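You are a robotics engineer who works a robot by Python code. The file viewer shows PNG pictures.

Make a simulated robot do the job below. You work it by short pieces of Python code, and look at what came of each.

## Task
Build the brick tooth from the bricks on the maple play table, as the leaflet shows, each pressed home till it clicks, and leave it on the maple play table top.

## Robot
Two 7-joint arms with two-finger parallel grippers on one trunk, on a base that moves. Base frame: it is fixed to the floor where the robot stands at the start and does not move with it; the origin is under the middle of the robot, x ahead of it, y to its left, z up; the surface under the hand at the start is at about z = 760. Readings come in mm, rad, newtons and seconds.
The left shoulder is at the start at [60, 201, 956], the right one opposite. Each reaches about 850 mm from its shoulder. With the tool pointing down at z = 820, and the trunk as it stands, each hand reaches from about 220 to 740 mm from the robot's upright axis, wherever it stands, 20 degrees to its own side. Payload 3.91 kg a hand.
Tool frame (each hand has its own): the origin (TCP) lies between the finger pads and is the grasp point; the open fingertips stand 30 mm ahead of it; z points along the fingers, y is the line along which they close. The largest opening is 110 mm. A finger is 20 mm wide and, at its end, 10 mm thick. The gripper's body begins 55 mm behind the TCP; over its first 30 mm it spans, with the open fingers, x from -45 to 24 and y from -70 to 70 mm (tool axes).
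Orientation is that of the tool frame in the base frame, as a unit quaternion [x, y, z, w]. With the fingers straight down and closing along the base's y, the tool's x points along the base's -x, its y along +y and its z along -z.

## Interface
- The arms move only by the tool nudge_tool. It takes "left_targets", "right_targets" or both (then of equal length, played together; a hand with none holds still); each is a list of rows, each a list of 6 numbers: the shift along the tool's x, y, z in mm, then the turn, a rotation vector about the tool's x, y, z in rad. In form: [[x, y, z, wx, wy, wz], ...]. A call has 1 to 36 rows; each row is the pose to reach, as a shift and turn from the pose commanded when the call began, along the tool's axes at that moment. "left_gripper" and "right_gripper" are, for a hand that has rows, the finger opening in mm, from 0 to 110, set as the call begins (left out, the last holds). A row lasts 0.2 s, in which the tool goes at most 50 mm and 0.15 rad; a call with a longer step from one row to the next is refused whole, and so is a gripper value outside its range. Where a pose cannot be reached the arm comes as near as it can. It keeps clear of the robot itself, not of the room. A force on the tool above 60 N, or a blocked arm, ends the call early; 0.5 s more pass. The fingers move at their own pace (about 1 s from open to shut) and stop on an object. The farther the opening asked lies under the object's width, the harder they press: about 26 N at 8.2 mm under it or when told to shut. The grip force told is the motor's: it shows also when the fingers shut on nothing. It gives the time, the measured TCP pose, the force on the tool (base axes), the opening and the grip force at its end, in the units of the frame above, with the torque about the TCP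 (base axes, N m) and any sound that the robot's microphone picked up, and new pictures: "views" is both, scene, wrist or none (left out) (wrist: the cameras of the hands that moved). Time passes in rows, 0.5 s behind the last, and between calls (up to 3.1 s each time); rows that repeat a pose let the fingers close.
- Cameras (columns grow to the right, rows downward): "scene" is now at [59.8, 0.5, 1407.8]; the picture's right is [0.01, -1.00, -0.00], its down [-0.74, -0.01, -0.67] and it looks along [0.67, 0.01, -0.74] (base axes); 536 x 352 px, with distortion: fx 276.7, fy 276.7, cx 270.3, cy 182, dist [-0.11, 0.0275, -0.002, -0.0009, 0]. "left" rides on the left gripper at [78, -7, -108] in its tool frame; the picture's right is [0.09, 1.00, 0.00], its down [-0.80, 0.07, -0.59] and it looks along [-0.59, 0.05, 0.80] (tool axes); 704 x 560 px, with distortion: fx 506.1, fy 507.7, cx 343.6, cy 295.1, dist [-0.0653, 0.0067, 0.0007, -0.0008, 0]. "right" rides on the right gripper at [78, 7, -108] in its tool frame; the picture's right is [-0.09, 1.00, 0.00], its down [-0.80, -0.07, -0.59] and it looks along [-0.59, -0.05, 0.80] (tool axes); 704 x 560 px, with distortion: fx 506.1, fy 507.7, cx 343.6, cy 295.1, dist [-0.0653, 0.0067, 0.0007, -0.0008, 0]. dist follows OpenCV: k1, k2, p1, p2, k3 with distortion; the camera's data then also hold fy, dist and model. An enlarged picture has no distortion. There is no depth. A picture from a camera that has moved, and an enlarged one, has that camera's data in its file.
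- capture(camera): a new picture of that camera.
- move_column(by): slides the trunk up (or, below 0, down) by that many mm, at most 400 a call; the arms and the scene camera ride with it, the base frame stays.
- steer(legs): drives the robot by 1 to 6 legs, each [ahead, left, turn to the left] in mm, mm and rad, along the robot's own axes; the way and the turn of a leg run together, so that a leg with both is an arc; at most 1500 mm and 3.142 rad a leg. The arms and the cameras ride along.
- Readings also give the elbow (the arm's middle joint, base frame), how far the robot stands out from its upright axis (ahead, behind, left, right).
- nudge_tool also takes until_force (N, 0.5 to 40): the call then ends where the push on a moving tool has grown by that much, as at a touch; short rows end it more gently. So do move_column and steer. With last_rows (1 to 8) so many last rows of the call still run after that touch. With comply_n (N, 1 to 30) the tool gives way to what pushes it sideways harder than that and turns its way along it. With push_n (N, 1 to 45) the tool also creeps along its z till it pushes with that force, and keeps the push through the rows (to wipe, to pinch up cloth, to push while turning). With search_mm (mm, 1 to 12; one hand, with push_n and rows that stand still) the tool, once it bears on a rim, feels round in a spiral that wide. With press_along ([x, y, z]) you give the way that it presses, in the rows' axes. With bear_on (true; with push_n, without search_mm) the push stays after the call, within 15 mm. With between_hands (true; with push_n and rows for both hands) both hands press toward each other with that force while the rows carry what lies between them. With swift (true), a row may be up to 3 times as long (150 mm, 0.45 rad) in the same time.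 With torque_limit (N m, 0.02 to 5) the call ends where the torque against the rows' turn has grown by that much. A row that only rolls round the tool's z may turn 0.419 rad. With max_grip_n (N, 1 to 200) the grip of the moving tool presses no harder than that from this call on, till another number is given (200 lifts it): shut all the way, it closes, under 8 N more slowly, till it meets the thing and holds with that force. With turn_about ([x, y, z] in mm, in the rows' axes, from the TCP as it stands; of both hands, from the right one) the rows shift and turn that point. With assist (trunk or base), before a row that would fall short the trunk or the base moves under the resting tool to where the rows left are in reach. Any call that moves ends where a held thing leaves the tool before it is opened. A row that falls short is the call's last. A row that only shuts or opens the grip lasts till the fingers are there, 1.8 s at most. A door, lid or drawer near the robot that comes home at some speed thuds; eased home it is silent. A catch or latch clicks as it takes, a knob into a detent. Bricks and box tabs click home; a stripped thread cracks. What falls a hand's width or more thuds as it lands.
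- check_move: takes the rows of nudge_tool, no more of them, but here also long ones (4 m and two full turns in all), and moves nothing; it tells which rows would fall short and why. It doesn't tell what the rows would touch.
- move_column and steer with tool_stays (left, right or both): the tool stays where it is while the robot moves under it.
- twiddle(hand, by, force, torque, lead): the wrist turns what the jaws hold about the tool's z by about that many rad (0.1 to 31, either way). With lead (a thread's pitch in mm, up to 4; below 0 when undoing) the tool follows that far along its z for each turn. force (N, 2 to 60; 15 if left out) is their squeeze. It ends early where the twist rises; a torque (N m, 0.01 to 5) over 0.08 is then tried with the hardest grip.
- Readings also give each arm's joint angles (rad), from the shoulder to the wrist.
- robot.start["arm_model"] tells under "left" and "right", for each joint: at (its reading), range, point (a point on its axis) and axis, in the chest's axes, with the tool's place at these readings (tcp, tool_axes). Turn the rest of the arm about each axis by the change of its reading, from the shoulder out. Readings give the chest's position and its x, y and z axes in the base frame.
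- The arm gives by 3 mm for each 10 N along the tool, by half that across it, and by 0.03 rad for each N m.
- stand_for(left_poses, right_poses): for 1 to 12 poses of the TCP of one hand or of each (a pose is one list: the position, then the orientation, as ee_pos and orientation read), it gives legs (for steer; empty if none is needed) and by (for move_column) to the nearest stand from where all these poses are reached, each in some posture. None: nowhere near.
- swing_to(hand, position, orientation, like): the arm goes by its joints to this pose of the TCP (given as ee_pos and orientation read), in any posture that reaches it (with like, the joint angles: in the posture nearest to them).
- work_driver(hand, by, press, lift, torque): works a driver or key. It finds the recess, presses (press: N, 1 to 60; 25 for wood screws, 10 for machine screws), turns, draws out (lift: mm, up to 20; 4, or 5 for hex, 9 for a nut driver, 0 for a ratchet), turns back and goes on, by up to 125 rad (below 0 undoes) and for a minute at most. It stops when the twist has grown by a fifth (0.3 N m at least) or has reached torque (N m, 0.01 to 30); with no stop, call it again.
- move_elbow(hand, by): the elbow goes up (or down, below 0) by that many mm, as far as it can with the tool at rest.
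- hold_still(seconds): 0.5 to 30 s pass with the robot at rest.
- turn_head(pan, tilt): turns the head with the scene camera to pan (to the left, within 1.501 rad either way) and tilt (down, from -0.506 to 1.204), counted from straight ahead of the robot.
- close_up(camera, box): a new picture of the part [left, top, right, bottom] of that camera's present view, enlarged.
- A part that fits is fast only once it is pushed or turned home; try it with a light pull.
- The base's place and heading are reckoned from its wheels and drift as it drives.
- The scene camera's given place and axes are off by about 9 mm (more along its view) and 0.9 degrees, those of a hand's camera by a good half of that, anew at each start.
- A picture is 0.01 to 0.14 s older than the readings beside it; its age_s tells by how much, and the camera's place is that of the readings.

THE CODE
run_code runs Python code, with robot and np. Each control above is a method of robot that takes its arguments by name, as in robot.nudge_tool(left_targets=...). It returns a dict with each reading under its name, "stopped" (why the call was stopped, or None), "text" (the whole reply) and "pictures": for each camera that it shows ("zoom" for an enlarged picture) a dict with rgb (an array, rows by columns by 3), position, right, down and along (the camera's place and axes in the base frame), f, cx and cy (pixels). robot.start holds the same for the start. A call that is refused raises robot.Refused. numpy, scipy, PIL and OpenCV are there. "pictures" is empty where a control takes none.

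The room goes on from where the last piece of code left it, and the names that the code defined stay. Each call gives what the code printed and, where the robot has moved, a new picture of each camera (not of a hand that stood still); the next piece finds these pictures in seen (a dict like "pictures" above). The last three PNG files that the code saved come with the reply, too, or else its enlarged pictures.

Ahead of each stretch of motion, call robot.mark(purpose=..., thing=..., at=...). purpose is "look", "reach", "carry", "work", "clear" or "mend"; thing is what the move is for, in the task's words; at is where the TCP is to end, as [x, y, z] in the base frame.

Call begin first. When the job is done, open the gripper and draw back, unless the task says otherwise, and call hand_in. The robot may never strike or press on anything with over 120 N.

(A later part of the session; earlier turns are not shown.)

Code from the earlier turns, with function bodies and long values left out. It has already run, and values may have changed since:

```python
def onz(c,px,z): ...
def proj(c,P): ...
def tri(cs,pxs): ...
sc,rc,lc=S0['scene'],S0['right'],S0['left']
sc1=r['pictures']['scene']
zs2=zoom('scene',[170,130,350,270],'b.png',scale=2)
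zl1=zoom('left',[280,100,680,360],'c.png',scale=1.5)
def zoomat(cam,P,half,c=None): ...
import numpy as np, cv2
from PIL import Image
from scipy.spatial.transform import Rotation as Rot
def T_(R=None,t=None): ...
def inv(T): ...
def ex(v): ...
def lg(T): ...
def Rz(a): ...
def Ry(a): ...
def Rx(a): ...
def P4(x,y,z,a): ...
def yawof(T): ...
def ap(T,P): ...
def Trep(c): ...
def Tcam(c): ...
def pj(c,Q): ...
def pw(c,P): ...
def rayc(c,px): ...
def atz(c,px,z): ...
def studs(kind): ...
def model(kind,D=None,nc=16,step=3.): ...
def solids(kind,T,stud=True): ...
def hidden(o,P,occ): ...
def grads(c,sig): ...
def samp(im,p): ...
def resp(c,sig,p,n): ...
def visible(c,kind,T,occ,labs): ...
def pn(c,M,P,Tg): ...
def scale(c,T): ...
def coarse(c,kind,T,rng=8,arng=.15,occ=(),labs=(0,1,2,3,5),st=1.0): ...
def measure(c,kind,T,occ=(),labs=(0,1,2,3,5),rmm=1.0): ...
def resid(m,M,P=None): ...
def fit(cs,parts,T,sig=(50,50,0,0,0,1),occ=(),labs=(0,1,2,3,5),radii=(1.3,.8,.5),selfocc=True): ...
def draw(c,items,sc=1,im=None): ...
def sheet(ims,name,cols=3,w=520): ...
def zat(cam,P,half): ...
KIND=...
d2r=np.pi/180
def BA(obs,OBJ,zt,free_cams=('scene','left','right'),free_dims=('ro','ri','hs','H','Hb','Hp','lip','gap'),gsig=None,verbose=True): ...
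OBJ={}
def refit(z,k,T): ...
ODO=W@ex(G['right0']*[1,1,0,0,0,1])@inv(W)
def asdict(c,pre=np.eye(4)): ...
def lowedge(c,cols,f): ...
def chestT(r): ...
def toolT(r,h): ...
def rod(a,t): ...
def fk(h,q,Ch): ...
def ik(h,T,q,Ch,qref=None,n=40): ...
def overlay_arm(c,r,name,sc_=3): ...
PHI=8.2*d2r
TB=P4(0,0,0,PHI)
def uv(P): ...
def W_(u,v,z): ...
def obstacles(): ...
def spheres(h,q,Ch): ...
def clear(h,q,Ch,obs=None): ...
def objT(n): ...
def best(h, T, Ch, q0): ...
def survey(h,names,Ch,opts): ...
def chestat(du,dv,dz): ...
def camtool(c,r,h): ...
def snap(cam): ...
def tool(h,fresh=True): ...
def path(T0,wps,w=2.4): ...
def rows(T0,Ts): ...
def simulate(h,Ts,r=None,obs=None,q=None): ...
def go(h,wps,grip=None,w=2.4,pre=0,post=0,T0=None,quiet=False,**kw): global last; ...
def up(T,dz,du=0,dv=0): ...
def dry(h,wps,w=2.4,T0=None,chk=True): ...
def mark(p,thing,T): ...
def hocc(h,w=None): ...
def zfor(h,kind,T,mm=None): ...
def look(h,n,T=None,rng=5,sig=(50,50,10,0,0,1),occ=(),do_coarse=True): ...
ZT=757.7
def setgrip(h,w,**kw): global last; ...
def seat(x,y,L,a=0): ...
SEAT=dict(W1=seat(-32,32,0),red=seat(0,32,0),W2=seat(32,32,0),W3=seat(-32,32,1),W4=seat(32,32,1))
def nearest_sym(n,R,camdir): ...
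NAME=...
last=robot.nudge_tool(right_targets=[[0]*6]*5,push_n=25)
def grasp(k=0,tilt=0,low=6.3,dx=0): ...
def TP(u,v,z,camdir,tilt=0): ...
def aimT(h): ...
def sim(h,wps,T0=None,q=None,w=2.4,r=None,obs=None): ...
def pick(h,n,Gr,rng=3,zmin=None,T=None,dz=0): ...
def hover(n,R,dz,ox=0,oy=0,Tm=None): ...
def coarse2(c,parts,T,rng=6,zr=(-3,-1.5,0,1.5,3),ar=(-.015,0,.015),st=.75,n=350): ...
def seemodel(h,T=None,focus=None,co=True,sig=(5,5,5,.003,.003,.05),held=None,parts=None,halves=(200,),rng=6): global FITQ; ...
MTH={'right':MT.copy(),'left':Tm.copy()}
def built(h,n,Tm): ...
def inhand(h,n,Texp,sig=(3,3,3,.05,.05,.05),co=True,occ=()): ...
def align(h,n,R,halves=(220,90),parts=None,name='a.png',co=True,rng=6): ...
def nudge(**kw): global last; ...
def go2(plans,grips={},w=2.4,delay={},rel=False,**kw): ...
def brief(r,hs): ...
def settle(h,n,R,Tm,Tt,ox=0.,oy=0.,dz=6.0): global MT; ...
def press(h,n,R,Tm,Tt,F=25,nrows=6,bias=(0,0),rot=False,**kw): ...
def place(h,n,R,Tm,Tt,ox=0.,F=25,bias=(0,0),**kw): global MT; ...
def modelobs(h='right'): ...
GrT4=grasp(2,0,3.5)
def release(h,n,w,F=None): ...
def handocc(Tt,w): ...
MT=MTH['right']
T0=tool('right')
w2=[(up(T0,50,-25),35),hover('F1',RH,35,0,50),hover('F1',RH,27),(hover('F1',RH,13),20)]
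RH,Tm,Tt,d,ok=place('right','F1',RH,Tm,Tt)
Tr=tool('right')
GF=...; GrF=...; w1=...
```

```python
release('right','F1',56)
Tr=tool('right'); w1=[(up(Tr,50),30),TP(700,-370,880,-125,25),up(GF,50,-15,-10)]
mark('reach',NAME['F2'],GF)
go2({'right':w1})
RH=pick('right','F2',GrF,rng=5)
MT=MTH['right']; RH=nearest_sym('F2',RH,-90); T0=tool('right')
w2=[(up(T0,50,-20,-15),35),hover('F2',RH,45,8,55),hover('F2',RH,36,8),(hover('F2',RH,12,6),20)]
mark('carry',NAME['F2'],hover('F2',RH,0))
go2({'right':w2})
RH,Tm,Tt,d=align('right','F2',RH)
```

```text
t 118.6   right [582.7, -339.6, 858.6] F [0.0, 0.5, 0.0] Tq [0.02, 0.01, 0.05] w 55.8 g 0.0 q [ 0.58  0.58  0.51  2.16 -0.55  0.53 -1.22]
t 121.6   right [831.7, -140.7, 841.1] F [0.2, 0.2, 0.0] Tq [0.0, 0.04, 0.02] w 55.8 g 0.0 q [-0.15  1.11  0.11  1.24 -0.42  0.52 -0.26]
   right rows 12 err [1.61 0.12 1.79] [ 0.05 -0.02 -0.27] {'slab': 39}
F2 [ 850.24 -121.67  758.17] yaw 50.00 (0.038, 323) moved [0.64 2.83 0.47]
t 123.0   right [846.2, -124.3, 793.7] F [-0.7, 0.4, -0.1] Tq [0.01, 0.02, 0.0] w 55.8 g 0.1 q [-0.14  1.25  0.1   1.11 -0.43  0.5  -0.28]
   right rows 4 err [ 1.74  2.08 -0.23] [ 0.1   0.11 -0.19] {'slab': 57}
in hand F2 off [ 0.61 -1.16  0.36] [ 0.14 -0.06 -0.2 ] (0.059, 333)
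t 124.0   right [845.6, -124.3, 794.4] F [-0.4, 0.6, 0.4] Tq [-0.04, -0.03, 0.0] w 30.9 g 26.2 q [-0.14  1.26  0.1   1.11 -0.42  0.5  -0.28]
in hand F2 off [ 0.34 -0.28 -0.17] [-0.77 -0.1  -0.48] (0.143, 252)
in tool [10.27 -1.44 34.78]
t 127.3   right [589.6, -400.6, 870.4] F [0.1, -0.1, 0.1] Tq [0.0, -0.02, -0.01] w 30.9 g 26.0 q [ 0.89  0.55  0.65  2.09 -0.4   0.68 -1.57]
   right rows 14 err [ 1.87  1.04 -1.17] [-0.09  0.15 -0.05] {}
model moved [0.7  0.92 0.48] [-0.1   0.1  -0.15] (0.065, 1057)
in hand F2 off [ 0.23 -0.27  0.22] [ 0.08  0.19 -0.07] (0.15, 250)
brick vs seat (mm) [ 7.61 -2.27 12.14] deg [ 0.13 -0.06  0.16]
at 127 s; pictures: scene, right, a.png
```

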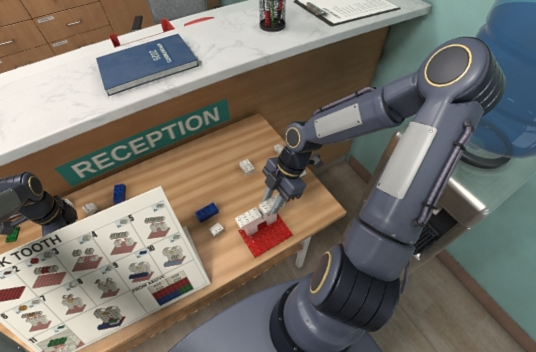

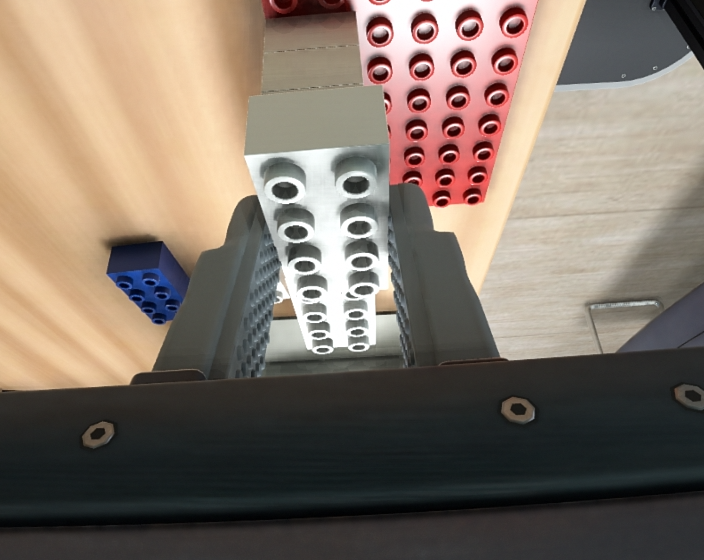

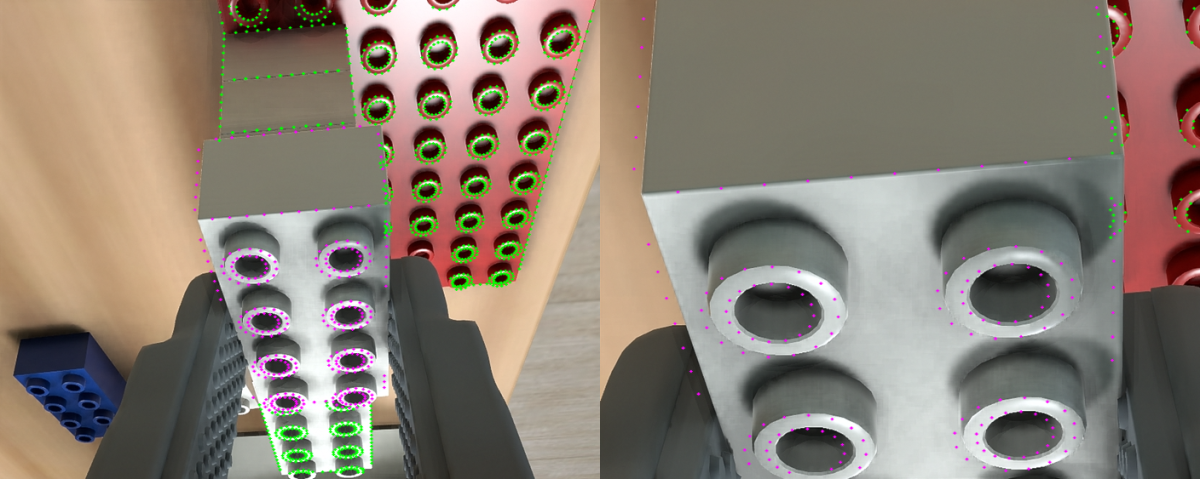

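```python
def centred(R):
    """closing fingers centre the brick and square it to the pads"""
    R=R.copy(); j=np.abs(R[1,:3]).argmax(); a=R[:3,j]*np.sign(R[1,j]); ax=np.cross(a,[0,1,0])
    R[:3,:3]=Rot.from_rotvec(ax).as_matrix()@R[:3,:3]; R[1,3]=0; return R
def pick(h,n,Gr,rng=4,T=None):
    snap(h); z,T,ms=look(h,n,rng=rng,T=T)
    if len(ms[0]['P'])<50 or np.median(np.abs(resid(ms[0],ms[0]['Ci']@T)))>.09:
        Image.fromarray(draw(z,[(KIND[n],T,[],(0,255,0))])).save('a.png'); raise Exception('poor view')
    Gp=T@Gr; mark('reach',NAME[n],Gp)
    go2({h:[(Gp,30)]},w=2,rel=True)
    R0,z0,T0_=inhand(h,n,inv(Gr),sig=(3,3,3,.005,.005,.05))
    d=lg(Gr@R0)
    if np.abs(d[:2]).max()>3 or abs(d[2])>1.8 or abs(d[5])>.04:
        Image.fromarray(draw(z0,[(KIND[n],T0_,[],(0,255,0))])).save('a.png'); raise Exception('check before gripping')
    setgrip(h,0)
    R1,z1,T1_=inhand(h,n,centred(R0),sig=(1,1,1,.01,.01,.02),co=True)
    print('in tool',R1[:3,3])
    return R1
Rn,z,T=inhand('right','F2',nearest_sym('F2',centred(inv(GrF)),-90),sig=(1,1,1,.01,.01,.02))
MT=Tm
RH,Tm,Tt,d=align('right','F2',Rn)
```

```text
in hand F2 off [-0.84  0.1   0.16] [-0.15  0.22 -0.24] (0.05, 301)
model moved [0.02 0.01 0.01] [ 0.01 -0.01 -0.01] (0.065, 1037)
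in hand F2 off [0.07 0.01 0.03] [ 0.06 -0.04 -0.02] (0.044, 296)
brick vs seat (mm) [ 7.57 -3.32 11.92] deg [-0.68 -0.21  0.66]
at 127 s; pictures: a.png
```

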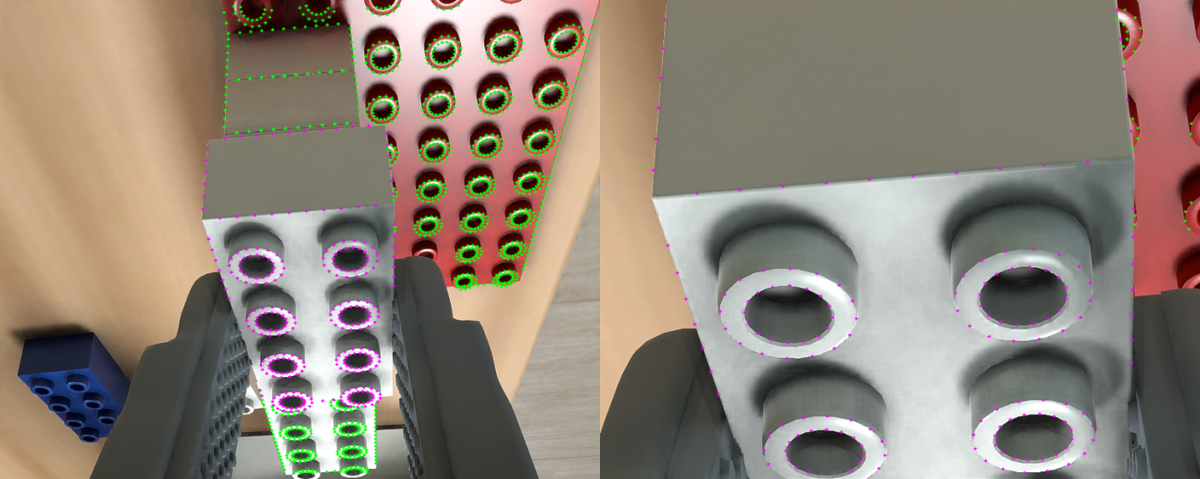

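```python
RH,Tm,Tt,d,ok=place('right','F2',RH,Tm,Tt,ox=.3)
```

```text
t 128.1   right [589.4, -393.4, 864.8] F [0.0, 0.3, 0.4] Tq [-0.02, 0.01, 0.0] w 30.9 g 26.4 q [ 0.87  0.56  0.63  2.1  -0.41  0.64 -1.54]
model moved [-0.18 -0.51 -0.54] [ 0.08 -0.04  0.01] (0.069, 1055)
in hand F2 off [-0.02 -0.03 -0.01] [-0.04  0.01 -0.  ] (0.047, 294)
brick vs seat (mm) [-0.37 -0.64  6.21] deg [-0.2   0.02 -0.33]
t 129.6   right [591.5, -393.8, 858.3] F [-2.6, -0.2, 23.2] Tq [0.06, 0.1, -0.03] w 30.9 g 26.0 q [ 0.87  0.59  0.62  2.09 -0.42  0.62 -1.54]
  > heard: click
model moved [ 0.1   0.45 -0.35] [-0.08  0.02 -0.34] (0.069, 1066)
in hand F2 off [ 0.04 -0.01  0.17] [-0.03 -0.61  0.01] (0.043, 306)
brick vs seat (mm) [-0.47 -0.   -0.1 ] deg [-0.07 -0.27  0.08]
CLICK
at 130 s; pictures: scene, right, a.png
```

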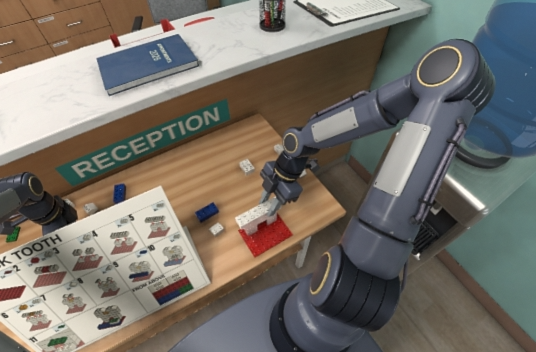

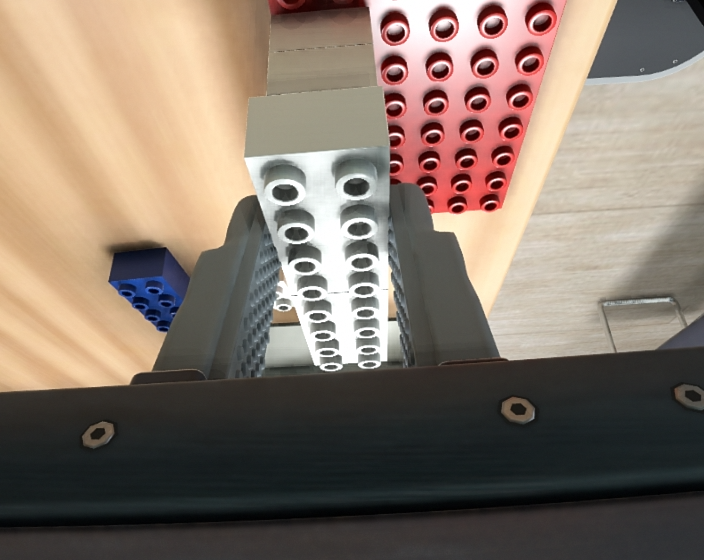

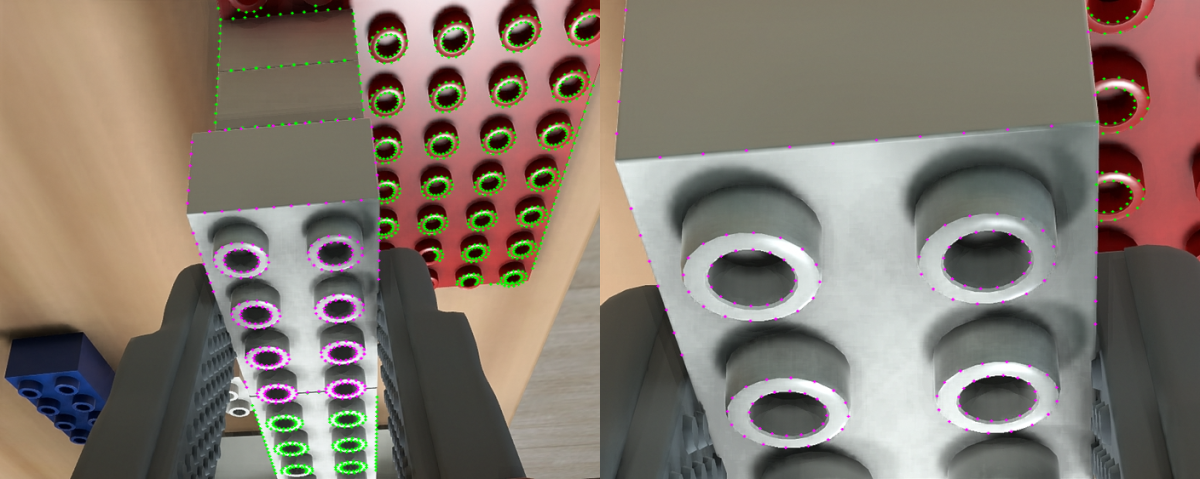

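```python
built('right','F2',Tm)
release('right','F2',56)
Tr=tool('right'); PARK=TP(650,-655,900,-135)
mark('clear',NAME['F2'],PARK)
go2({'right':[(up(Tr,45),30),PARK]})
RL=pick('left','T4',GrT4,rng=5)
MT=MTH['left']; RL=nearest_sym('T4',RL,90); T0=tool('left')
wps=[(up(T0,50),30),TP(725,-200,875,90),TP(695,-400,915,90),hover('T4',RL,35,0,20),(hover('T4',RL,13),20)]
sim('left',wps,obs=modelobs('left'))
```

```text
t 131.0   right [591.6, -394.1, 857.8] F [0.2, 0.0, 0.3] Tq [0.02, -0.02, -0.06] w 56.0 g 0.0 q [ 0.87  0.58  0.62  2.1  -0.42  0.62 -1.54]
t 133.5   right [737.3, -555.5, 900.2] F [0.3, 0.2, -0.1] Tq [0.0, 0.05, -0.01] w 56.0 g 0.1 q [ 0.58  0.61  0.26  1.5  -0.58  0.99 -0.84]
   right rows 10 err [-0.97  0.11  0.24] [-0.13 -0.13  0.28] {}
T4 [720.11 126.94 759.63] yaw 96.99 (0.03, 257) moved [-1.31 -1.02  1.93]
t 134.7   left [722.1, 129.4, 792.2] F [1.2, -0.4, -0.5] Tq [0.0, 0.02, 0.03] w 55.6 g 0.0 q [ 0.21  1.01  0.09  1.3  -0.58  0.86 -1.37]
   left rows 4 err [1.04 0.66 1.25] [ 0.26 -0.08 -0.13] {'leaf': 29, 'strut': 60, 'slab': 63}
in hand T4 off [-1.32  0.23  0.01] [-0.08  0.16 -0.21] (0.033, 264)
t 135.9   left [720.2, 128.7, 794.0] F [0.3, 1.0, -0.2] Tq [0.05, -0.03, -0.02] w 30.8 g 26.1 q [ 0.21  1.01  0.1   1.3  -0.58  0.86 -1.37]
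in hand T4 off [-0.14 -0.07 -0.43] [-0.03  0.04 -0.13] (0.041, 242)
in tool [-1.47  0.07 35.73]
left rows 19 {'leaf': (33, 0), 'strut': (66, 0), 'slab': (41, 3), 'm3': (59, 18), 'm5': (42, 18), 'm6': (52, 18), 'm7': (28, 17), 'm8': (42, 18)} ikerr 0.0 qend [-0.76  1.04  0.17  1.52 -0.48  0.93 -0.35] min|q6| 0.87 max dq 0.18
at 136 s; pictures: scene, right, left, 560_zoom.png, 566_zoom.png, 569_zoom.png
```

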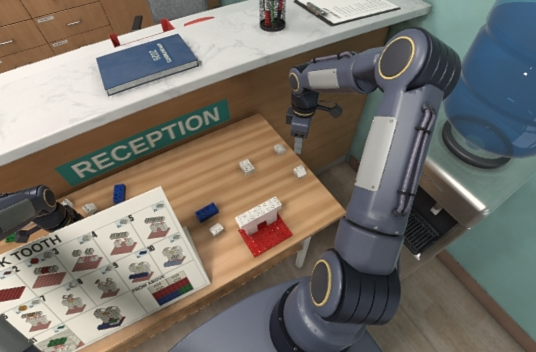

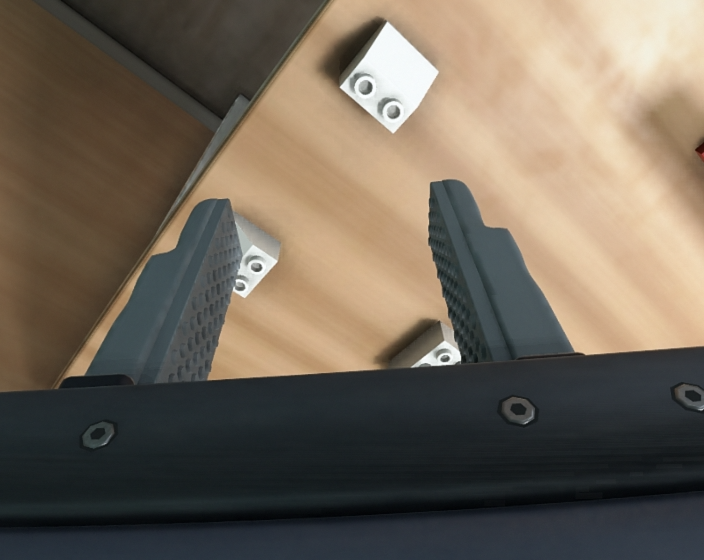

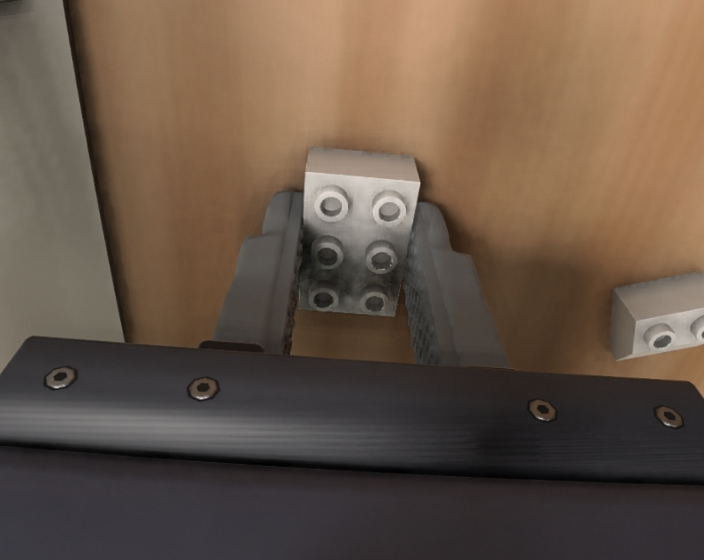

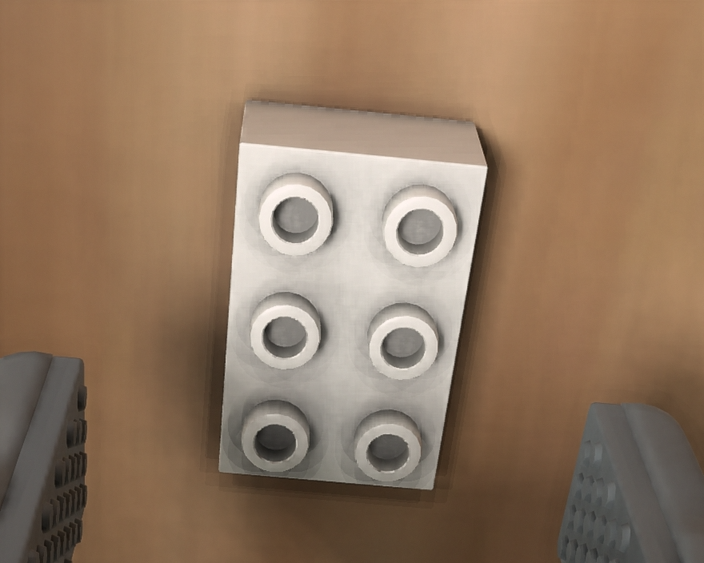

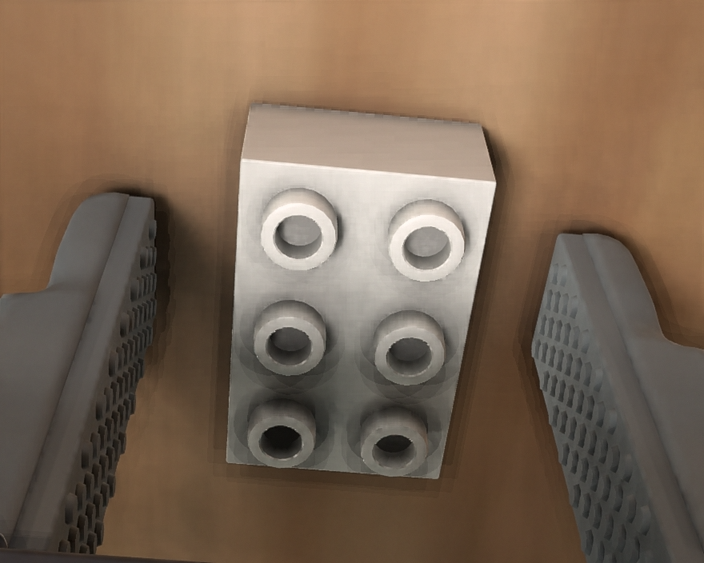

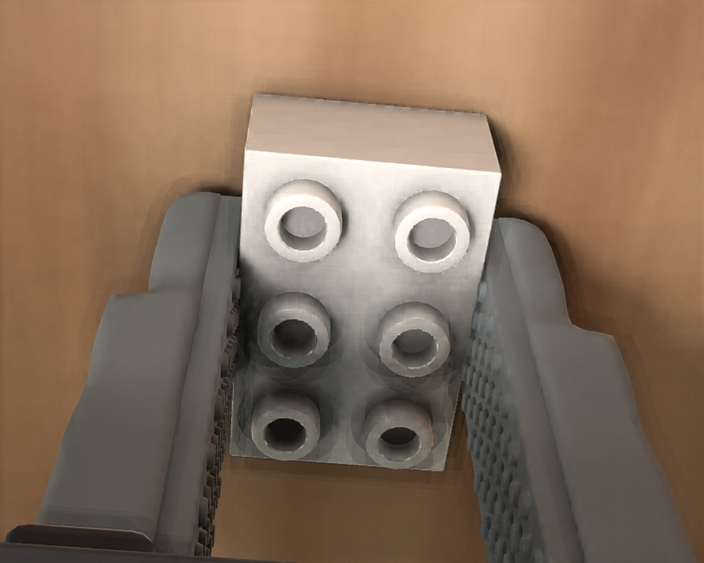

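```python
mark('carry',NAME['T4'],hover('T4',RL,0))
go2({'left':wps})
RL,Tm,Tt,d=align('left','T4',RL,rng=7,name='b.png')
assert np.abs(d[:2]).max()<7
RL,Tm,Tt,d,ok=place('left','T4',RL,Tm,Tt)
```

```text
t 140.9   left [575.9, -319.5, 889.4] F [-1.0, 0.5, -0.2] Tq [-0.02, -0.01, 0.02] w 30.8 g 26.4 q [-0.76  1.03  0.16  1.53 -0.47  0.92 -0.36]
   left rows 19 err [-0.91 -1.05  1.25] [-0.02  0.03  0.12] {'leaf': 59}
model moved [-0.47  2.55 -1.59] [-0.32  0.03 -0.54] (0.094, 939)
in hand T4 off [-0.03 -0.01 -0.01] [-0.09  0.05 -0.06] (0.046, 242)
brick vs seat (mm) [ 1.01 -4.51 13.47] deg [0.25 0.04 0.36]
t 141.9   left [582.2, -317.7, 882.0] F [0.2, 0.2, -0.7] Tq [0.02, -0.02, 0.01] w 30.8 g 26.2 q [-0.75  1.05  0.15  1.52 -0.47  0.9  -0.37]
model moved [-0.27  0.36 -1.31] [ 0.18 -0.26  0.02] (0.078, 915)
in hand T4 off [-0.01 -0.03  0.05] [-0.06 -0.02 -0.02] (0.043, 242)
brick vs seat (mm) [-0.45  0.16  6.75] deg [0.13 0.27 0.36]
t 143.3   left [581.5, -319.0, 876.8] F [-1.9, 4.3, 27.3] Tq [-0.01, 0.11, -0.02] w 30.8 g 25.9 q [-0.75  1.06  0.15  1.52 -0.48  0.89 -0.37]
  > heard: click
model moved [1.23 0.65 1.13] [-0.08 -0.05  0.2 ] (0.084, 901)
in hand T4 off [-0.1  -0.04  0.13] [-0.09  0.01 -0.04] (0.044, 242)
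brick vs seat (mm) [ 0.25 -0.03  0.55] deg [0.12 0.02 0.13]
CLICK
at 143 s; pictures: scene, left, b.png, a.png
```

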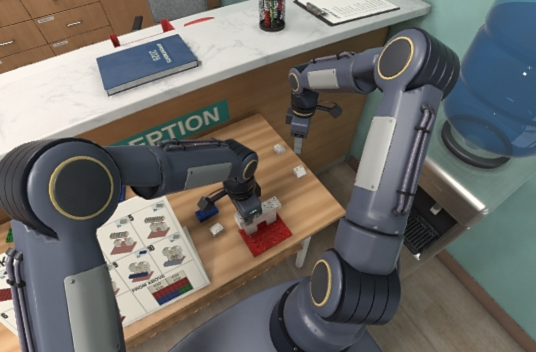

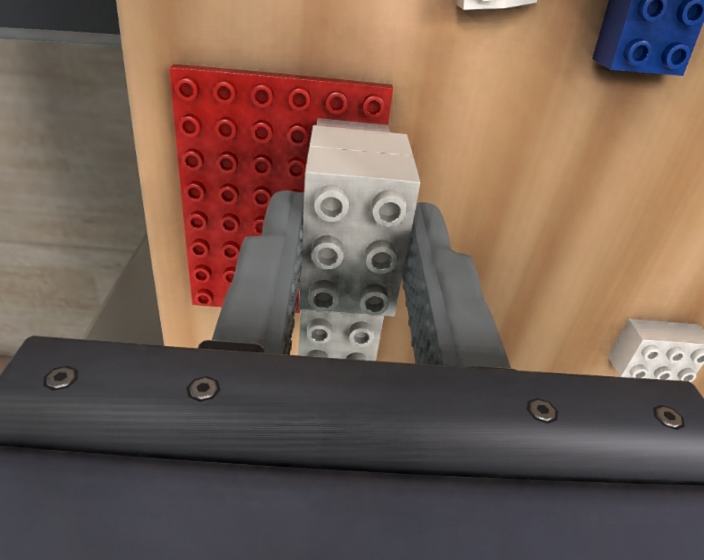

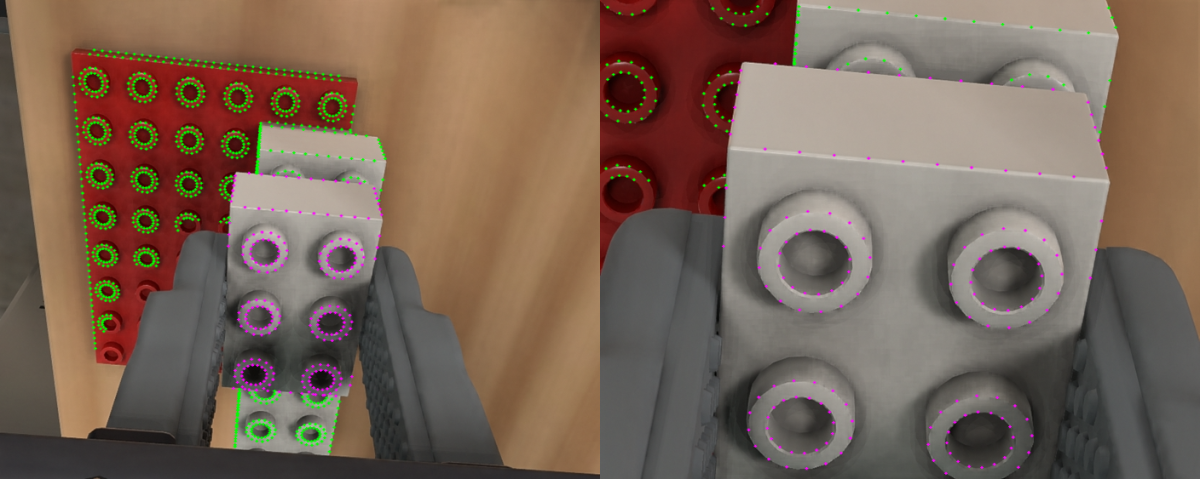

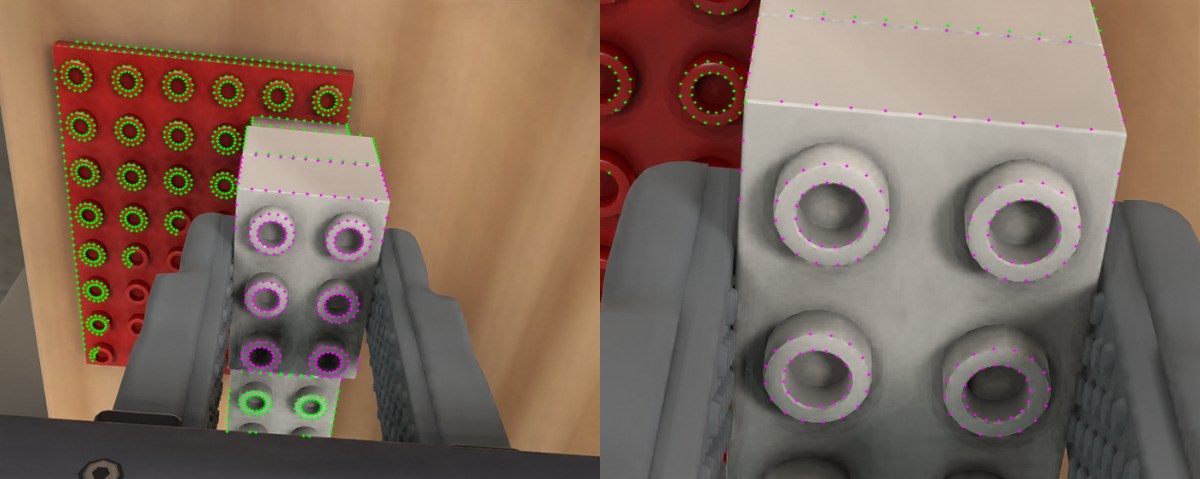

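```python
built('left','T4',Tm)
zl1['cam']='left'
P=atz(zl1,np.array([(893,336),(932,333)])/1.5,ZT+23.3); Q=atz(zl1,np.array([(869,353),(948,344)])/1.5,ZT+19.2); print(P,Q)
dd=Q[1]-Q[0]; a=np.arctan2(dd[1],dd[0])-np.pi/2; c=(P.mean(0))[:2]-8*np.array([np.cos(a),np.sin(a)])
OBJ['ora']=np.array([c[0],c[1],a]); print(uv(objT('ora')[:3,3]),(a-PHI)/d2r)
Tl=tool('left')
for k,tl in((3,0),(1,0),(0,0),(3,10),(1,-10),(2,10),(0,-10)):
    Go=objT('ora')@grasp(k,tl*d2r,3.5); cd=(yawof(Go)-PHI)/d2r; cd=cd%360
    print(k,tl,'camdir',round(cd))
    wl=[(up(Tl,45),30),TP(695,-400,915,90),TP(730,-150,875,(90+cd)/2),TP(735,80,865,cd,tl),up(Go,55)]
    T,q=sim('left',wl); sim('left',[Go],T0=T,q=q)
```

```text
[[680.09 281.44 781.  ]
 [675.12 296.04 781.  ]] [[690.58 279.02 776.9 ]
 [679.15 308.29 776.9 ]]
[704.07 187.33 757.7 ] 13.128354171322757
3 0 camdir 103
left rows 21 {'leaf': (43, 20), 'slab': (40, 13)} ikerr 0.0 qend [ 0.46  0.86  0.08  1.21 -0.46  0.99 -1.52] min|q6| 0.91 max dq 0.18
left rows 4 {'leaf': (6, 3)} ikerr 0.0 qend [ 0.48  0.96  0.07  1.19 -0.48  0.89 -1.51] min|q6| 0.89 max dq 0.04
1 0 camdir 283
left rows 34 {'leaf': (26, 13), 'slab': (38, 28)} ikerr 0.0 qend [ 0.1   0.93 -0.6   1.21  0.19  0.94  1.24] min|q6| 0.91 max dq 0.17
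left rows 4 {'leaf': (17, 3), 'slab': (67, 0)} ikerr 0.0 qend [ 0.15  1.03 -0.57  1.19  0.22  0.85  1.23] min|q6| 0.85 max dq 0.04
0 0 camdir 193
left rows 23 {'leaf': (29, 22), 'slab': (41, 13)} ikerr 0.0 qend [ 0.28  0.87 -0.25  1.21 -0.16  0.94 -0.12] min|q6| 0.91 max dq 0.17
left rows 4 {'leaf': (13, 3), 'slab': (69, 0)} ikerr 0.0 qend [ 0.31  0.97 -0.25  1.19 -0.15  0.85 -0.13] min|q6| 0.85 max dq 0.04
3 10 camdir 103
left rows 21 {'leaf': (41, 19), 'slab': (42, 12)} ikerr 0.0 qend [ 0.59  0.87  0.2   1.15 -0.34  1.04 -1.66] min|q6| 0.91 max dq 0.18
left rows 4 {'leaf': (10, 3)} ikerr 0.0 qend [ 0.61  0.98  0.19  1.13 -0.36  0.95 -1.67] min|q6| 0.95 max dq 0.04
1 -10 camdir 283
left rows 34 {'leaf': (26, 13), 'slab': (39, 25)} ikerr 0.0 qend [ 0.23  0.91 -0.49  1.15  0.29  1.03  1.12] min|q6| 0.91 max dq 0.18
left rows 4 {'leaf': (10, 3)} ikerr 0.0 qend [ 0.28  1.01 -0.47  1.13  0.32  0.94  1.09] min|q6| 0.94 max dq 0.04
2 10 camdir 13
left rows 21 {'leaf': (38, 20), 'slab': (10, 16)} ikerr 1.2 qend [ 0.62  1.03  0.51  0.97 -0.79  1.37 -2.98] min|q6| 0.91 max dq 0.23
left rows 4 {'leaf': (-1, 3), 'slab': (33, 0)} ikerr 0.1 qend [ 0.64  1.12  0.49  0.95 -0.83  1.29 -2.98] min|q6| 1.29 max dq 0.04
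0 -10 camdir 193
left rows 23 {'leaf': (43, 3), 'slab': (9, 18)} ikerr 0.0 qend [ 0.29  0.99 -0.26  0.97 -0.15  1.23 -0.13] min|q6| 0.91 max dq 0.17
left rows 4 {'leaf': (23, 3), 'slab': (30, 0)} ikerr 0.0 qend [ 0.32  1.09 -0.25  0.95 -0.14  1.15 -0.13] min|q6| 1.15 max dq 0.04
at 143 s; pictures: none, as the robot has not moved
```

```python
def fake(du,dv,dz):
    r=dict(last); r['chest position']=list(np.array(last['chest position'])+TB[:3,:3]@np.array([du,dv,0])+[0,0,dz]); return r
def simq(h,wps,T0,q,r,obs=None):
    Ts=path(T0,wps,2.4);c,e,qs=simulate(h,Ts,q=q,r=r,obs=obs); return Ts[-1],qs[-1],{k:v[0] for k,v in c.items() if v[0]<50},e
q0=np.array(last['left_joint angles']); Tl=tool('left'); Tsafe=TP(660,-420,915,90)
_,qs_,_,_=simq('left',[up(Tl,45),Tsafe],Tl,q0,last)
cands={'ora':[(3,0),(3,20),(3,30),(0,0)],'S4':[(0,30),(2,-30),(0,35),(2,-35)],'B2':[(0,25),(2,-25),(2,-33)],'T5':[(3,30),(1,-30),(1,-35)],'green':[(0,25),(0,30),(2,-25),(2,-30)]}
for st in [(0,0,85),(40,80,0),(40,80,85),(40,140,85),(20,140,85)]:
    print('--',st); r=fake(*st); Ts_=up(Tsafe,st[2],st[0],st[1])
    for n,cs in cands.items():
        for k,tl in cs:
            Go=objT(n)@grasp(k,tl*d2r,3); cd=((yawof(Go)-PHI)/d2r)%360
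            if cd>300: cd-=360
            T,q,c1,e1=simq('left',[TP(730,-200,880,(90+cd)/2,tl/2),up(Go,45,-20),Go],Ts_,qs_,r)
            c={a:round(b) for a,b in clear('left',q,chestT(r)).items() if b<60}
            print('  ',n,k,tl,'cd',round(cd),c,'e',e1,'q4 %.2f q6 %.2f q7 %.2f'%(q[3],q[5],q[6]))
```

```text
-- (0, 0, 85)
   ora 3 0 cd 103 {'leaf': 15} e 0.0 q4 1.10 q6 0.79 q7 -1.49
   ora 3 20 cd 103 {'leaf': 35} e 0.0 q4 0.94 q6 0.97 q7 -1.82
   ora 3 30 cd 103 {'leaf': 57} e 0.0 q4 0.81 q6 1.11 q7 -1.95
   ora 0 0 cd 193 {'leaf': 22} e 0.0 q4 1.10 q6 0.74 q7 -0.12
   S4 0 30 cd 109 {'leaf': 1, 'slab': 40, 'panel': 46} e 0.0 q4 0.46 q6 1.06 q7 -1.57
   S4 2 -30 cd 289 {'leaf': 19, 'slab': 38, 'panel': 52} e 0.0 q4 0.46 q6 1.08 q7 1.40
   S4 0 35 cd 109 {'leaf': -11, 'slab': 52, 'panel': 49} e 0.0 q4 0.43 q6 1.09 q7 -1.63
   S4 2 -35 cd 289 {'leaf': 8, 'slab': 49, 'panel': 54} e 0.0 q4 0.43 q6 1.10 q7 1.34
   B2 0 25 cd 163 {'leaf': 47, 'slab': 52} e 0.0 q4 1.04 q6 0.32 q7 -0.13
   B2 2 -25 cd -17 {'leaf': 34, 'slab': 55} e 0.0 q4 1.04 q6 0.49 q7 -2.78
   B2 2 -33 cd -17 {'leaf': 25} e 0.0 q4 1.17 q6 0.21 q7 -2.45
   T5 3 30 cd 208 {'leaf': 43, 'slab': 40, 'panel': 34} e 0.0 q4 0.78 q6 0.41 q7 0.58
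   T5 1 -30 cd 28 {'leaf': 37, 'slab': 41, 'panel': 38} e 0.0 q4 0.78 q6 0.54 q7 -2.10
   T5 1 -35 cd 28 {'leaf': 35, 'slab': 55, 'panel': 39} e 0.0 q4 0.88 q6 0.42 q7 -1.85
   green 0 25 cd 162 {'leaf': -35} e 192.0 q4 0.35 q6 1.05 q7 -0.96
   green 0 30 cd 162 {'leaf': -34} e 163.9 q4 0.35 q6 0.94 q7 -1.02
   green 2 -25 cd -18 {'leaf': 22, 'slab': -44, 'panel': -16} e 232.8 q4 0.05 q6 1.20 q7 -2.98
   green 2 -30 cd -18 {'leaf': 19, 'slab': -39, 'panel': -8} e 251.8 q4 0.05 q6 1.14 q7 -2.98
-- (40, 80, 0)
   ora 3 0 cd 103 {'leaf': 23} e 0.0 q4 1.52 q6 0.72 q7 -1.29
   ora 3 20 cd 103 {'leaf': 57} e 0.0 q4 1.45 q6 0.79 q7 -1.65
   ora 3 30 cd 103 {} e 0.0 q4 1.38 q6 0.88 q7 -1.79
   ora 0 0 cd 193 {'leaf': 27} e 0.0 q4 1.52 q6 0.66 q7 0.04
   S4 0 30 cd 109 {'leaf': 28, 'slab': 35, 'panel': 46} e 0.0 q4 1.05 q6 0.80 q7 -1.32
   S4 2 -30 cd 289 {'leaf': 55, 'slab': 27, 'panel': 52} e 0.0 q4 1.05 q6 0.84 q7 1.40
   S4 0 35 cd 109 {'leaf': 14, 'slab': 47, 'panel': 49} e 0.0 q4 1.06 q6 0.79 q7 -1.39
   S4 2 -35 cd 289 {'leaf': 47, 'slab': 38, 'panel': 54} e 0.0 q4 1.06 q6 0.84 q7 1.31
   B2 0 25 cd 163 {'leaf': 51, 'slab': 51} e 0.0 q4 1.30 q6 0.32 q7 0.13
   B2 2 -25 cd -17 {'leaf': 45, 'slab': 52} e 0.0 q4 1.30 q6 0.51 q7 -2.47
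   B2 2 -33 cd -17 {'leaf': 34} e 0.0 q4 1.43 q6 0.24 q7 -2.06
   T5 3 30 cd 208 {'leaf': 54, 'slab': 37, 'panel': 34} e 0.0 q4 1.18 q6 0.37 q7 0.78
   T5 1 -30 cd 28 {'leaf': 54, 'slab': 37, 'panel': 38} e 0.0 q4 1.18 q6 0.57 q7 -1.79
   T5 1 -35 cd 28 {'leaf': 49, 'slab': 51, 'panel': 39} e 0.0 q4 1.25 q6 0.48 q7 -1.57
   green 0 25 cd 162 {'leaf': 49, 'slab': 36, 'panel': 44} e 0.0 q4 0.87 q6 0.68 q7 -0.72
   green 0 30 cd 162 {'leaf': 54, 'slab': 52, 'panel': 50} e 0.0 q4 0.95 q6 0.57 q7 -0.77
   green 2 -25 cd -18 {'slab': 45, 'panel': 29} e 127.8 q4 0.87 q6 1.07 q7 -2.98
   green 2 -30 cd -18 {'slab': 59, 'panel': 42} e 119.4 q4 0.95 q6 0.98 q7 -2.98
-- (40, 80, 85)
   ora 3 0 cd 103 {'leaf': 34} e 0.0 q4 1.44 q6 0.59 q7 -1.24
   ora 3 20 cd 103 {} e 0.0 q4 1.35 q6 0.70 q7 -1.63
   ora 3 30 cd 103 {} e 0.0 q4 1.28 q6 0.81 q7 -1.78
   ora 0 0 cd 193 {'leaf': 38} e 0.0 q4 1.44 q6 0.53 q7 0.04
   S4 0 30 cd 109 {'leaf': 40, 'slab': 32, 'panel': 46} e 0.0 q4 0.93 q6 0.75 q7 -1.37
   S4 2 -30 cd 289 {'slab': 23, 'panel': 52} e 0.0 q4 0.93 q6 0.77 q7 1.35
   S4 0 35 cd 109 {'leaf': 25, 'slab': 44, 'panel': 49} e 0.0 q4 0.93 q6 0.75 q7 -1.44
   S4 2 -35 cd 289 {'slab': 34, 'panel': 54} e 0.0 q4 0.93 q6 0.78 q7 1.26
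   B2 0 25 cd 163 {'slab': 48} e 0.0 q4 1.20 q6 0.21 q7 0.11
   B2 2 -25 cd -17 {'slab': 49} e 0.0 q4 1.20 q6 0.39 q7 -2.39
   B2 2 -33 cd -17 {'leaf': 46} e 0.0 q4 1.32 q6 0.10 q7 -1.32
   T5 3 30 cd 208 {'slab': 32, 'panel': 34} e 0.0 q4 1.06 q6 0.28 q7 0.76
   T5 1 -30 cd 28 {'slab': 31, 'panel': 38} e 0.0 q4 1.06 q6 0.46 q7 -1.70
   T5 1 -35 cd 28 {'slab': 45, 'panel': 39} e 0.0 q4 1.13 q6 0.36 q7 -1.42
   green 0 25 cd 162 {'leaf': 59, 'slab': 34, 'panel': 44} e 0.0 q4 0.73 q6 0.62 q7 -0.74
   green 0 30 cd 162 {'slab': 51, 'panel': 50} e 0.0 q4 0.82 q6 0.51 q7 -0.78
   green 2 -25 cd -18 {'leaf': 50, 'slab': 45, 'panel': 30} e 153.8 q4 0.73 q6 0.94 q7 -2.98
   green 2 -30 cd -18 {'slab': 58, 'panel': 44} e 146.4 q4 0.82 q6 0.85 q7 -2.98
-- (40, 140, 85)
   ora 3 0 cd 103 {'leaf': 40} e 0.0 q4 1.50 q6 0.55 q7 -1.08
   ora 3 20 cd 103 {} e 0.0 q4 1.47 q6 0.59 q7 -1.48
   ora 3 30 cd 103 {} e 0.0 q4 1.41 q6 0.68 q7 -1.64
   ora 0 0 cd 193 {'leaf': 41} e 0.0 q4 1.50 q6 0.48 q7 0.18
   S4 0 30 cd 109 {'leaf': 47, 'slab': 30, 'panel': 46} e 0.0 q4 0.96 q6 0.68 q7 -1.26
   S4 2 -30 cd 289 {'slab': 22, 'panel': 52} e 0.0 q4 0.96 q6 0.69 q7 1.45
   S4 0 35 cd 109 {'leaf': 35, 'slab': 42, 'panel': 49} e 0.0 q4 0.97 q6 0.67 q7 -1.33
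   S4 2 -35 cd 289 {'slab': 33, 'panel': 54} e 0.0 q4 0.97 q6 0.69 q7 1.35
   B2 0 25 cd 163 {'leaf': 60, 'slab': 49} e 0.0 q4 1.11 q6 0.26 q7 0.24
   B2 2 -25 cd -17 {'leaf': 59, 'slab': 50} e 0.0 q4 1.11 q6 0.45 q7 -2.34
   B2 2 -33 cd -17 {'leaf': 42} e 0.0 q4 1.24 q6 0.10 q7 -1.66
   T5 3 30 cd 208 {'slab': 35, 'panel': 34} e 0.0 q4 1.03 q6 0.34 q7 0.91
   T5 1 -30 cd 28 {'slab': 31, 'panel': 38} e 0.0 q4 1.03 q6 0.53 q7 -1.64
   T5 1 -35 cd 28 {'slab': 46, 'panel': 39} e 0.0 q4 1.09 q6 0.45 q7 -1.40
   green 0 25 cd 162 {'slab': 32, 'panel': 44} e 0.0 q4 0.89 q6 0.50 q7 -0.59
   green 0 30 cd 162 {'slab': 48, 'panel': 50} e 0.0 q4 0.97 q6 0.39 q7 -0.61
   green 2 -25 cd -18 {'slab': 44, 'panel': 29} e 92.4 q4 0.89 q6 0.87 q7 -2.98
   green 2 -30 cd -18 {'slab': 60, 'panel': 42} e 83.2 q4 0.97 q6 0.75 q7 -2.98
-- (20, 140, 85)
   ora 3 0 cd 103 {'leaf': 36} e 0.0 q4 1.42 q6 0.60 q7 -1.12
   ora 3 20 cd 103 {} e 0.0 q4 1.39 q6 0.64 q7 -1.49
   ora 3 30 cd 103 {} e 0.0 q4 1.33 q6 0.72 q7 -1.66
   ora 0 0 cd 193 {'leaf': 37} e 0.0 q4 1.42 q6 0.54 q7 0.18
   S4 0 30 cd 109 {'leaf': 34, 'slab': 33, 'panel': 46} e 0.0 q4 0.82 q6 0.76 q7 -1.29
   S4 2 -30 cd 289 {'leaf': 57, 'slab': 27, 'panel': 52} e 0.0 q4 0.82 q6 0.76 q7 1.51
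   S4 0 35 cd 109 {'leaf': 22, 'slab': 45, 'panel': 49} e 0.0 q4 0.83 q6 0.74 q7 -1.37
   S4 2 -35 cd 289 {'leaf': 48, 'slab': 37, 'panel': 54} e 0.0 q4 0.83 q6 0.75 q7 1.42
   B2 0 25 cd 163 {'leaf': 50, 'slab': 51} e 0.0 q4 1.00 q6 0.33 q7 0.21
   B2 2 -25 cd -17 {'leaf': 48, 'slab': 52} e 0.0 q4 1.00 q6 0.50 q7 -2.47
   B2 2 -33 cd -17 {'leaf': 36} e 0.0 q4 1.14 q6 0.22 q7 -2.01
   T5 3 30 cd 208 {'leaf': 50, 'slab': 38, 'panel': 34} e 0.0 q4 0.90 q6 0.42 q7 0.90
   T5 1 -30 cd 28 {'leaf': 56, 'slab': 36, 'panel': 38} e 0.0 q4 0.90 q6 0.58 q7 -1.75
   T5 1 -35 cd 28 {'leaf': 50, 'slab': 51, 'panel': 39} e 0.0 q4 0.97 q6 0.50 q7 -1.54
   green 0 25 cd 162 {'slab': 34, 'panel': 44} e 0.0 q4 0.75 q6 0.58 q7 -0.61
   green 0 30 cd 162 {'slab': 50, 'panel': 50} e 0.0 q4 0.85 q6 0.46 q7 -0.64
   green 2 -25 cd -18 {'slab': 45, 'panel': 29} e 115.0 q4 0.75 q6 0.90 q7 -2.98
   green 2 -30 cd -18 {'slab': 59, 'panel': 42} e 104.1 q4 0.85 q6 0.79 q7 -2.98
at 143 s; pictures: none, as the robot has not moved
```

```python
zs2['cam']='scene'
a1=asdict(sc1,ODO); a0=asdict(sc,ODO); az=asdict(zs2)
X,e=tri([a0,a1,az],[(398,251),(300,182),(747/2,588/2)]); print('shelf corner',uv(X),e)
print('shelf left',uv(onz(a1,[(121,312)],X[2])),'legs',uv(onz(a1,[(297,211),(146,326)],0)),'table front',uv(onz(a1,[(33,324),(340,118)],ZT)))
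SEAT['T5']=SEAT.pop('T3'); SEAT.update(S4=seat(-16,32,5),S1=seat(16,32,5,np.pi),S2=seat(-48,32,5,np.pi),S3=seat(48,32,5),B2=seat(-32,-32,0),B1=seat(32,-32,0),T3=seat(40,-32,1),green=seat(40,-32,2))
r=fake(40,90,50); Ts_=up(Tsafe,50,40,90)
for n,k,tl,dx,cdp in [('ora',3,12,2,90),('T5',0,-40,-3,-90),('T5',0,-35,-3,-90),('T5',2,40,3,90),('S4',0,33,-2,90),('S4',2,-35,2,-90),('B2',2,-33,10,-90)]:
    Gr=grasp(k,tl*d2r,3,dx); Go=objT(n)@Gr; cd=((yawof(Go)-PHI)/d2r)%360
    if cd>200: cd-=360
    T,q,c1,e1=simq('left',[TP(730,-200,880,(90+cd)/2,tl/2),up(Go,45,-20),Go],Ts_,qs_,r)
    c={a:round(b) for a,b in clear('left',q,chestT(r)).items() if b<60}
    print(n,k,tl,'cd',round(cd),c,'e',e1,q)
    R_=nearest_sym(n,inv(Gr),cdp); H=hover(n,R_,0,Tm=MTH['left'])
    T,q,c1,e1=simq('left',[up(Go,45,-20),TP(750,-200,880,cd,tl),TP(700,-400,930,cdp,tl),up(H,40),H],T,q,r)
    print('     place',{a:round(b) for a,b in clear('left',q,chestT(r)).items() if b<60},'e',e1,q,'tip',ap(inv(MTH['left']),ap(H,[0,0,31.8])))
```

```text
shelf corner [ 528.87 -644.83  293.8 ] [array([ 0.1, -0. ]), array([0. , 0.1]), array([-0.3, -0.2])]
shelf left [[535.19 293.36 293.8 ]] legs [[ 526.28 -652.12    0.  ]
 [ 534.63  312.84    0.  ]] table front [[ 426.28  328.98  757.7 ]
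 [ 421.98 -678.76  757.7 ]]
ora 3 12 cd 103 {'leaf': 43} e 0.0 [ 0.58  0.98  0.21  1.46 -0.47  0.66 -1.46]
     place {} e 0.0 [-0.87  1.32  0.19  1.3  -0.42  0.69 -0.29] tip [ 2.   32.   88.28]
T5 0 -40 cd -62 {'leaf': -3, 'panel': 5} e 304.3 [ 0.67  1.8   1.74  0.73 -1.57  1.19 -2.98]
     place {'leaf': 8} e 296.2 [-0.22  1.69  1.03  1.52 -1.79  0.68 -2.83] tip [43.   32.   92.63]
T5 0 -35 cd -62 {'leaf': -6, 'slab': 57, 'panel': -1} e 310.1 [ 0.64  1.76  1.65  0.72 -1.57  1.2  -2.98]
     place {'leaf': 13} e 301.8 [-0.26  1.7   1.07  1.47 -1.74  0.81 -2.89] tip [43.   32.   91.94]
T5 2 40 cd 118 {'leaf': 14, 'slab': 52, 'panel': 10} e 0.0 [ 0.52  1.44  0.6   0.72 -0.27  0.86 -1.46]
     place {'leaf': 49} e 0.0 [-0.69  1.32  0.29  1.52 -0.22  0.08 -0.62] tip [43.   32.   92.63]
S4 0 33 cd 109 {'leaf': 29, 'slab': 40, 'panel': 48} e 0.0 [ 0.42  1.34  0.48  1.01 -0.32  0.74 -1.37]
     place {'leaf': 4} e 0.0 [-0.68  1.16  0.24  1.67 -0.31  0.17 -0.52] tip [-18.    32.   110.85]
S4 2 -35 cd -71 {'leaf': -12, 'slab': 59, 'panel': 35} e 287.7 [ 0.7   1.79  1.56  1.01 -1.57  1.2  -2.98]
     place {'leaf': 20} e 281.0 [-0.09  1.62  1.1   1.69 -1.77  0.86 -2.85] tip [-18.    32.   111.14]
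B2 2 -33 cd -17 {'leaf': 37} e 0.0 [-0.21  1.26 -0.12  1.41 -1.89  0.12 -1.49]
     place {'leaf': -14} e 108.1 [-0.11  1.74  0.87  1.81 -2.12  0.76 -2.5 ] tip [-42.   -32.    14.85]
at 143 s; pictures: none, as the robot has not moved
```

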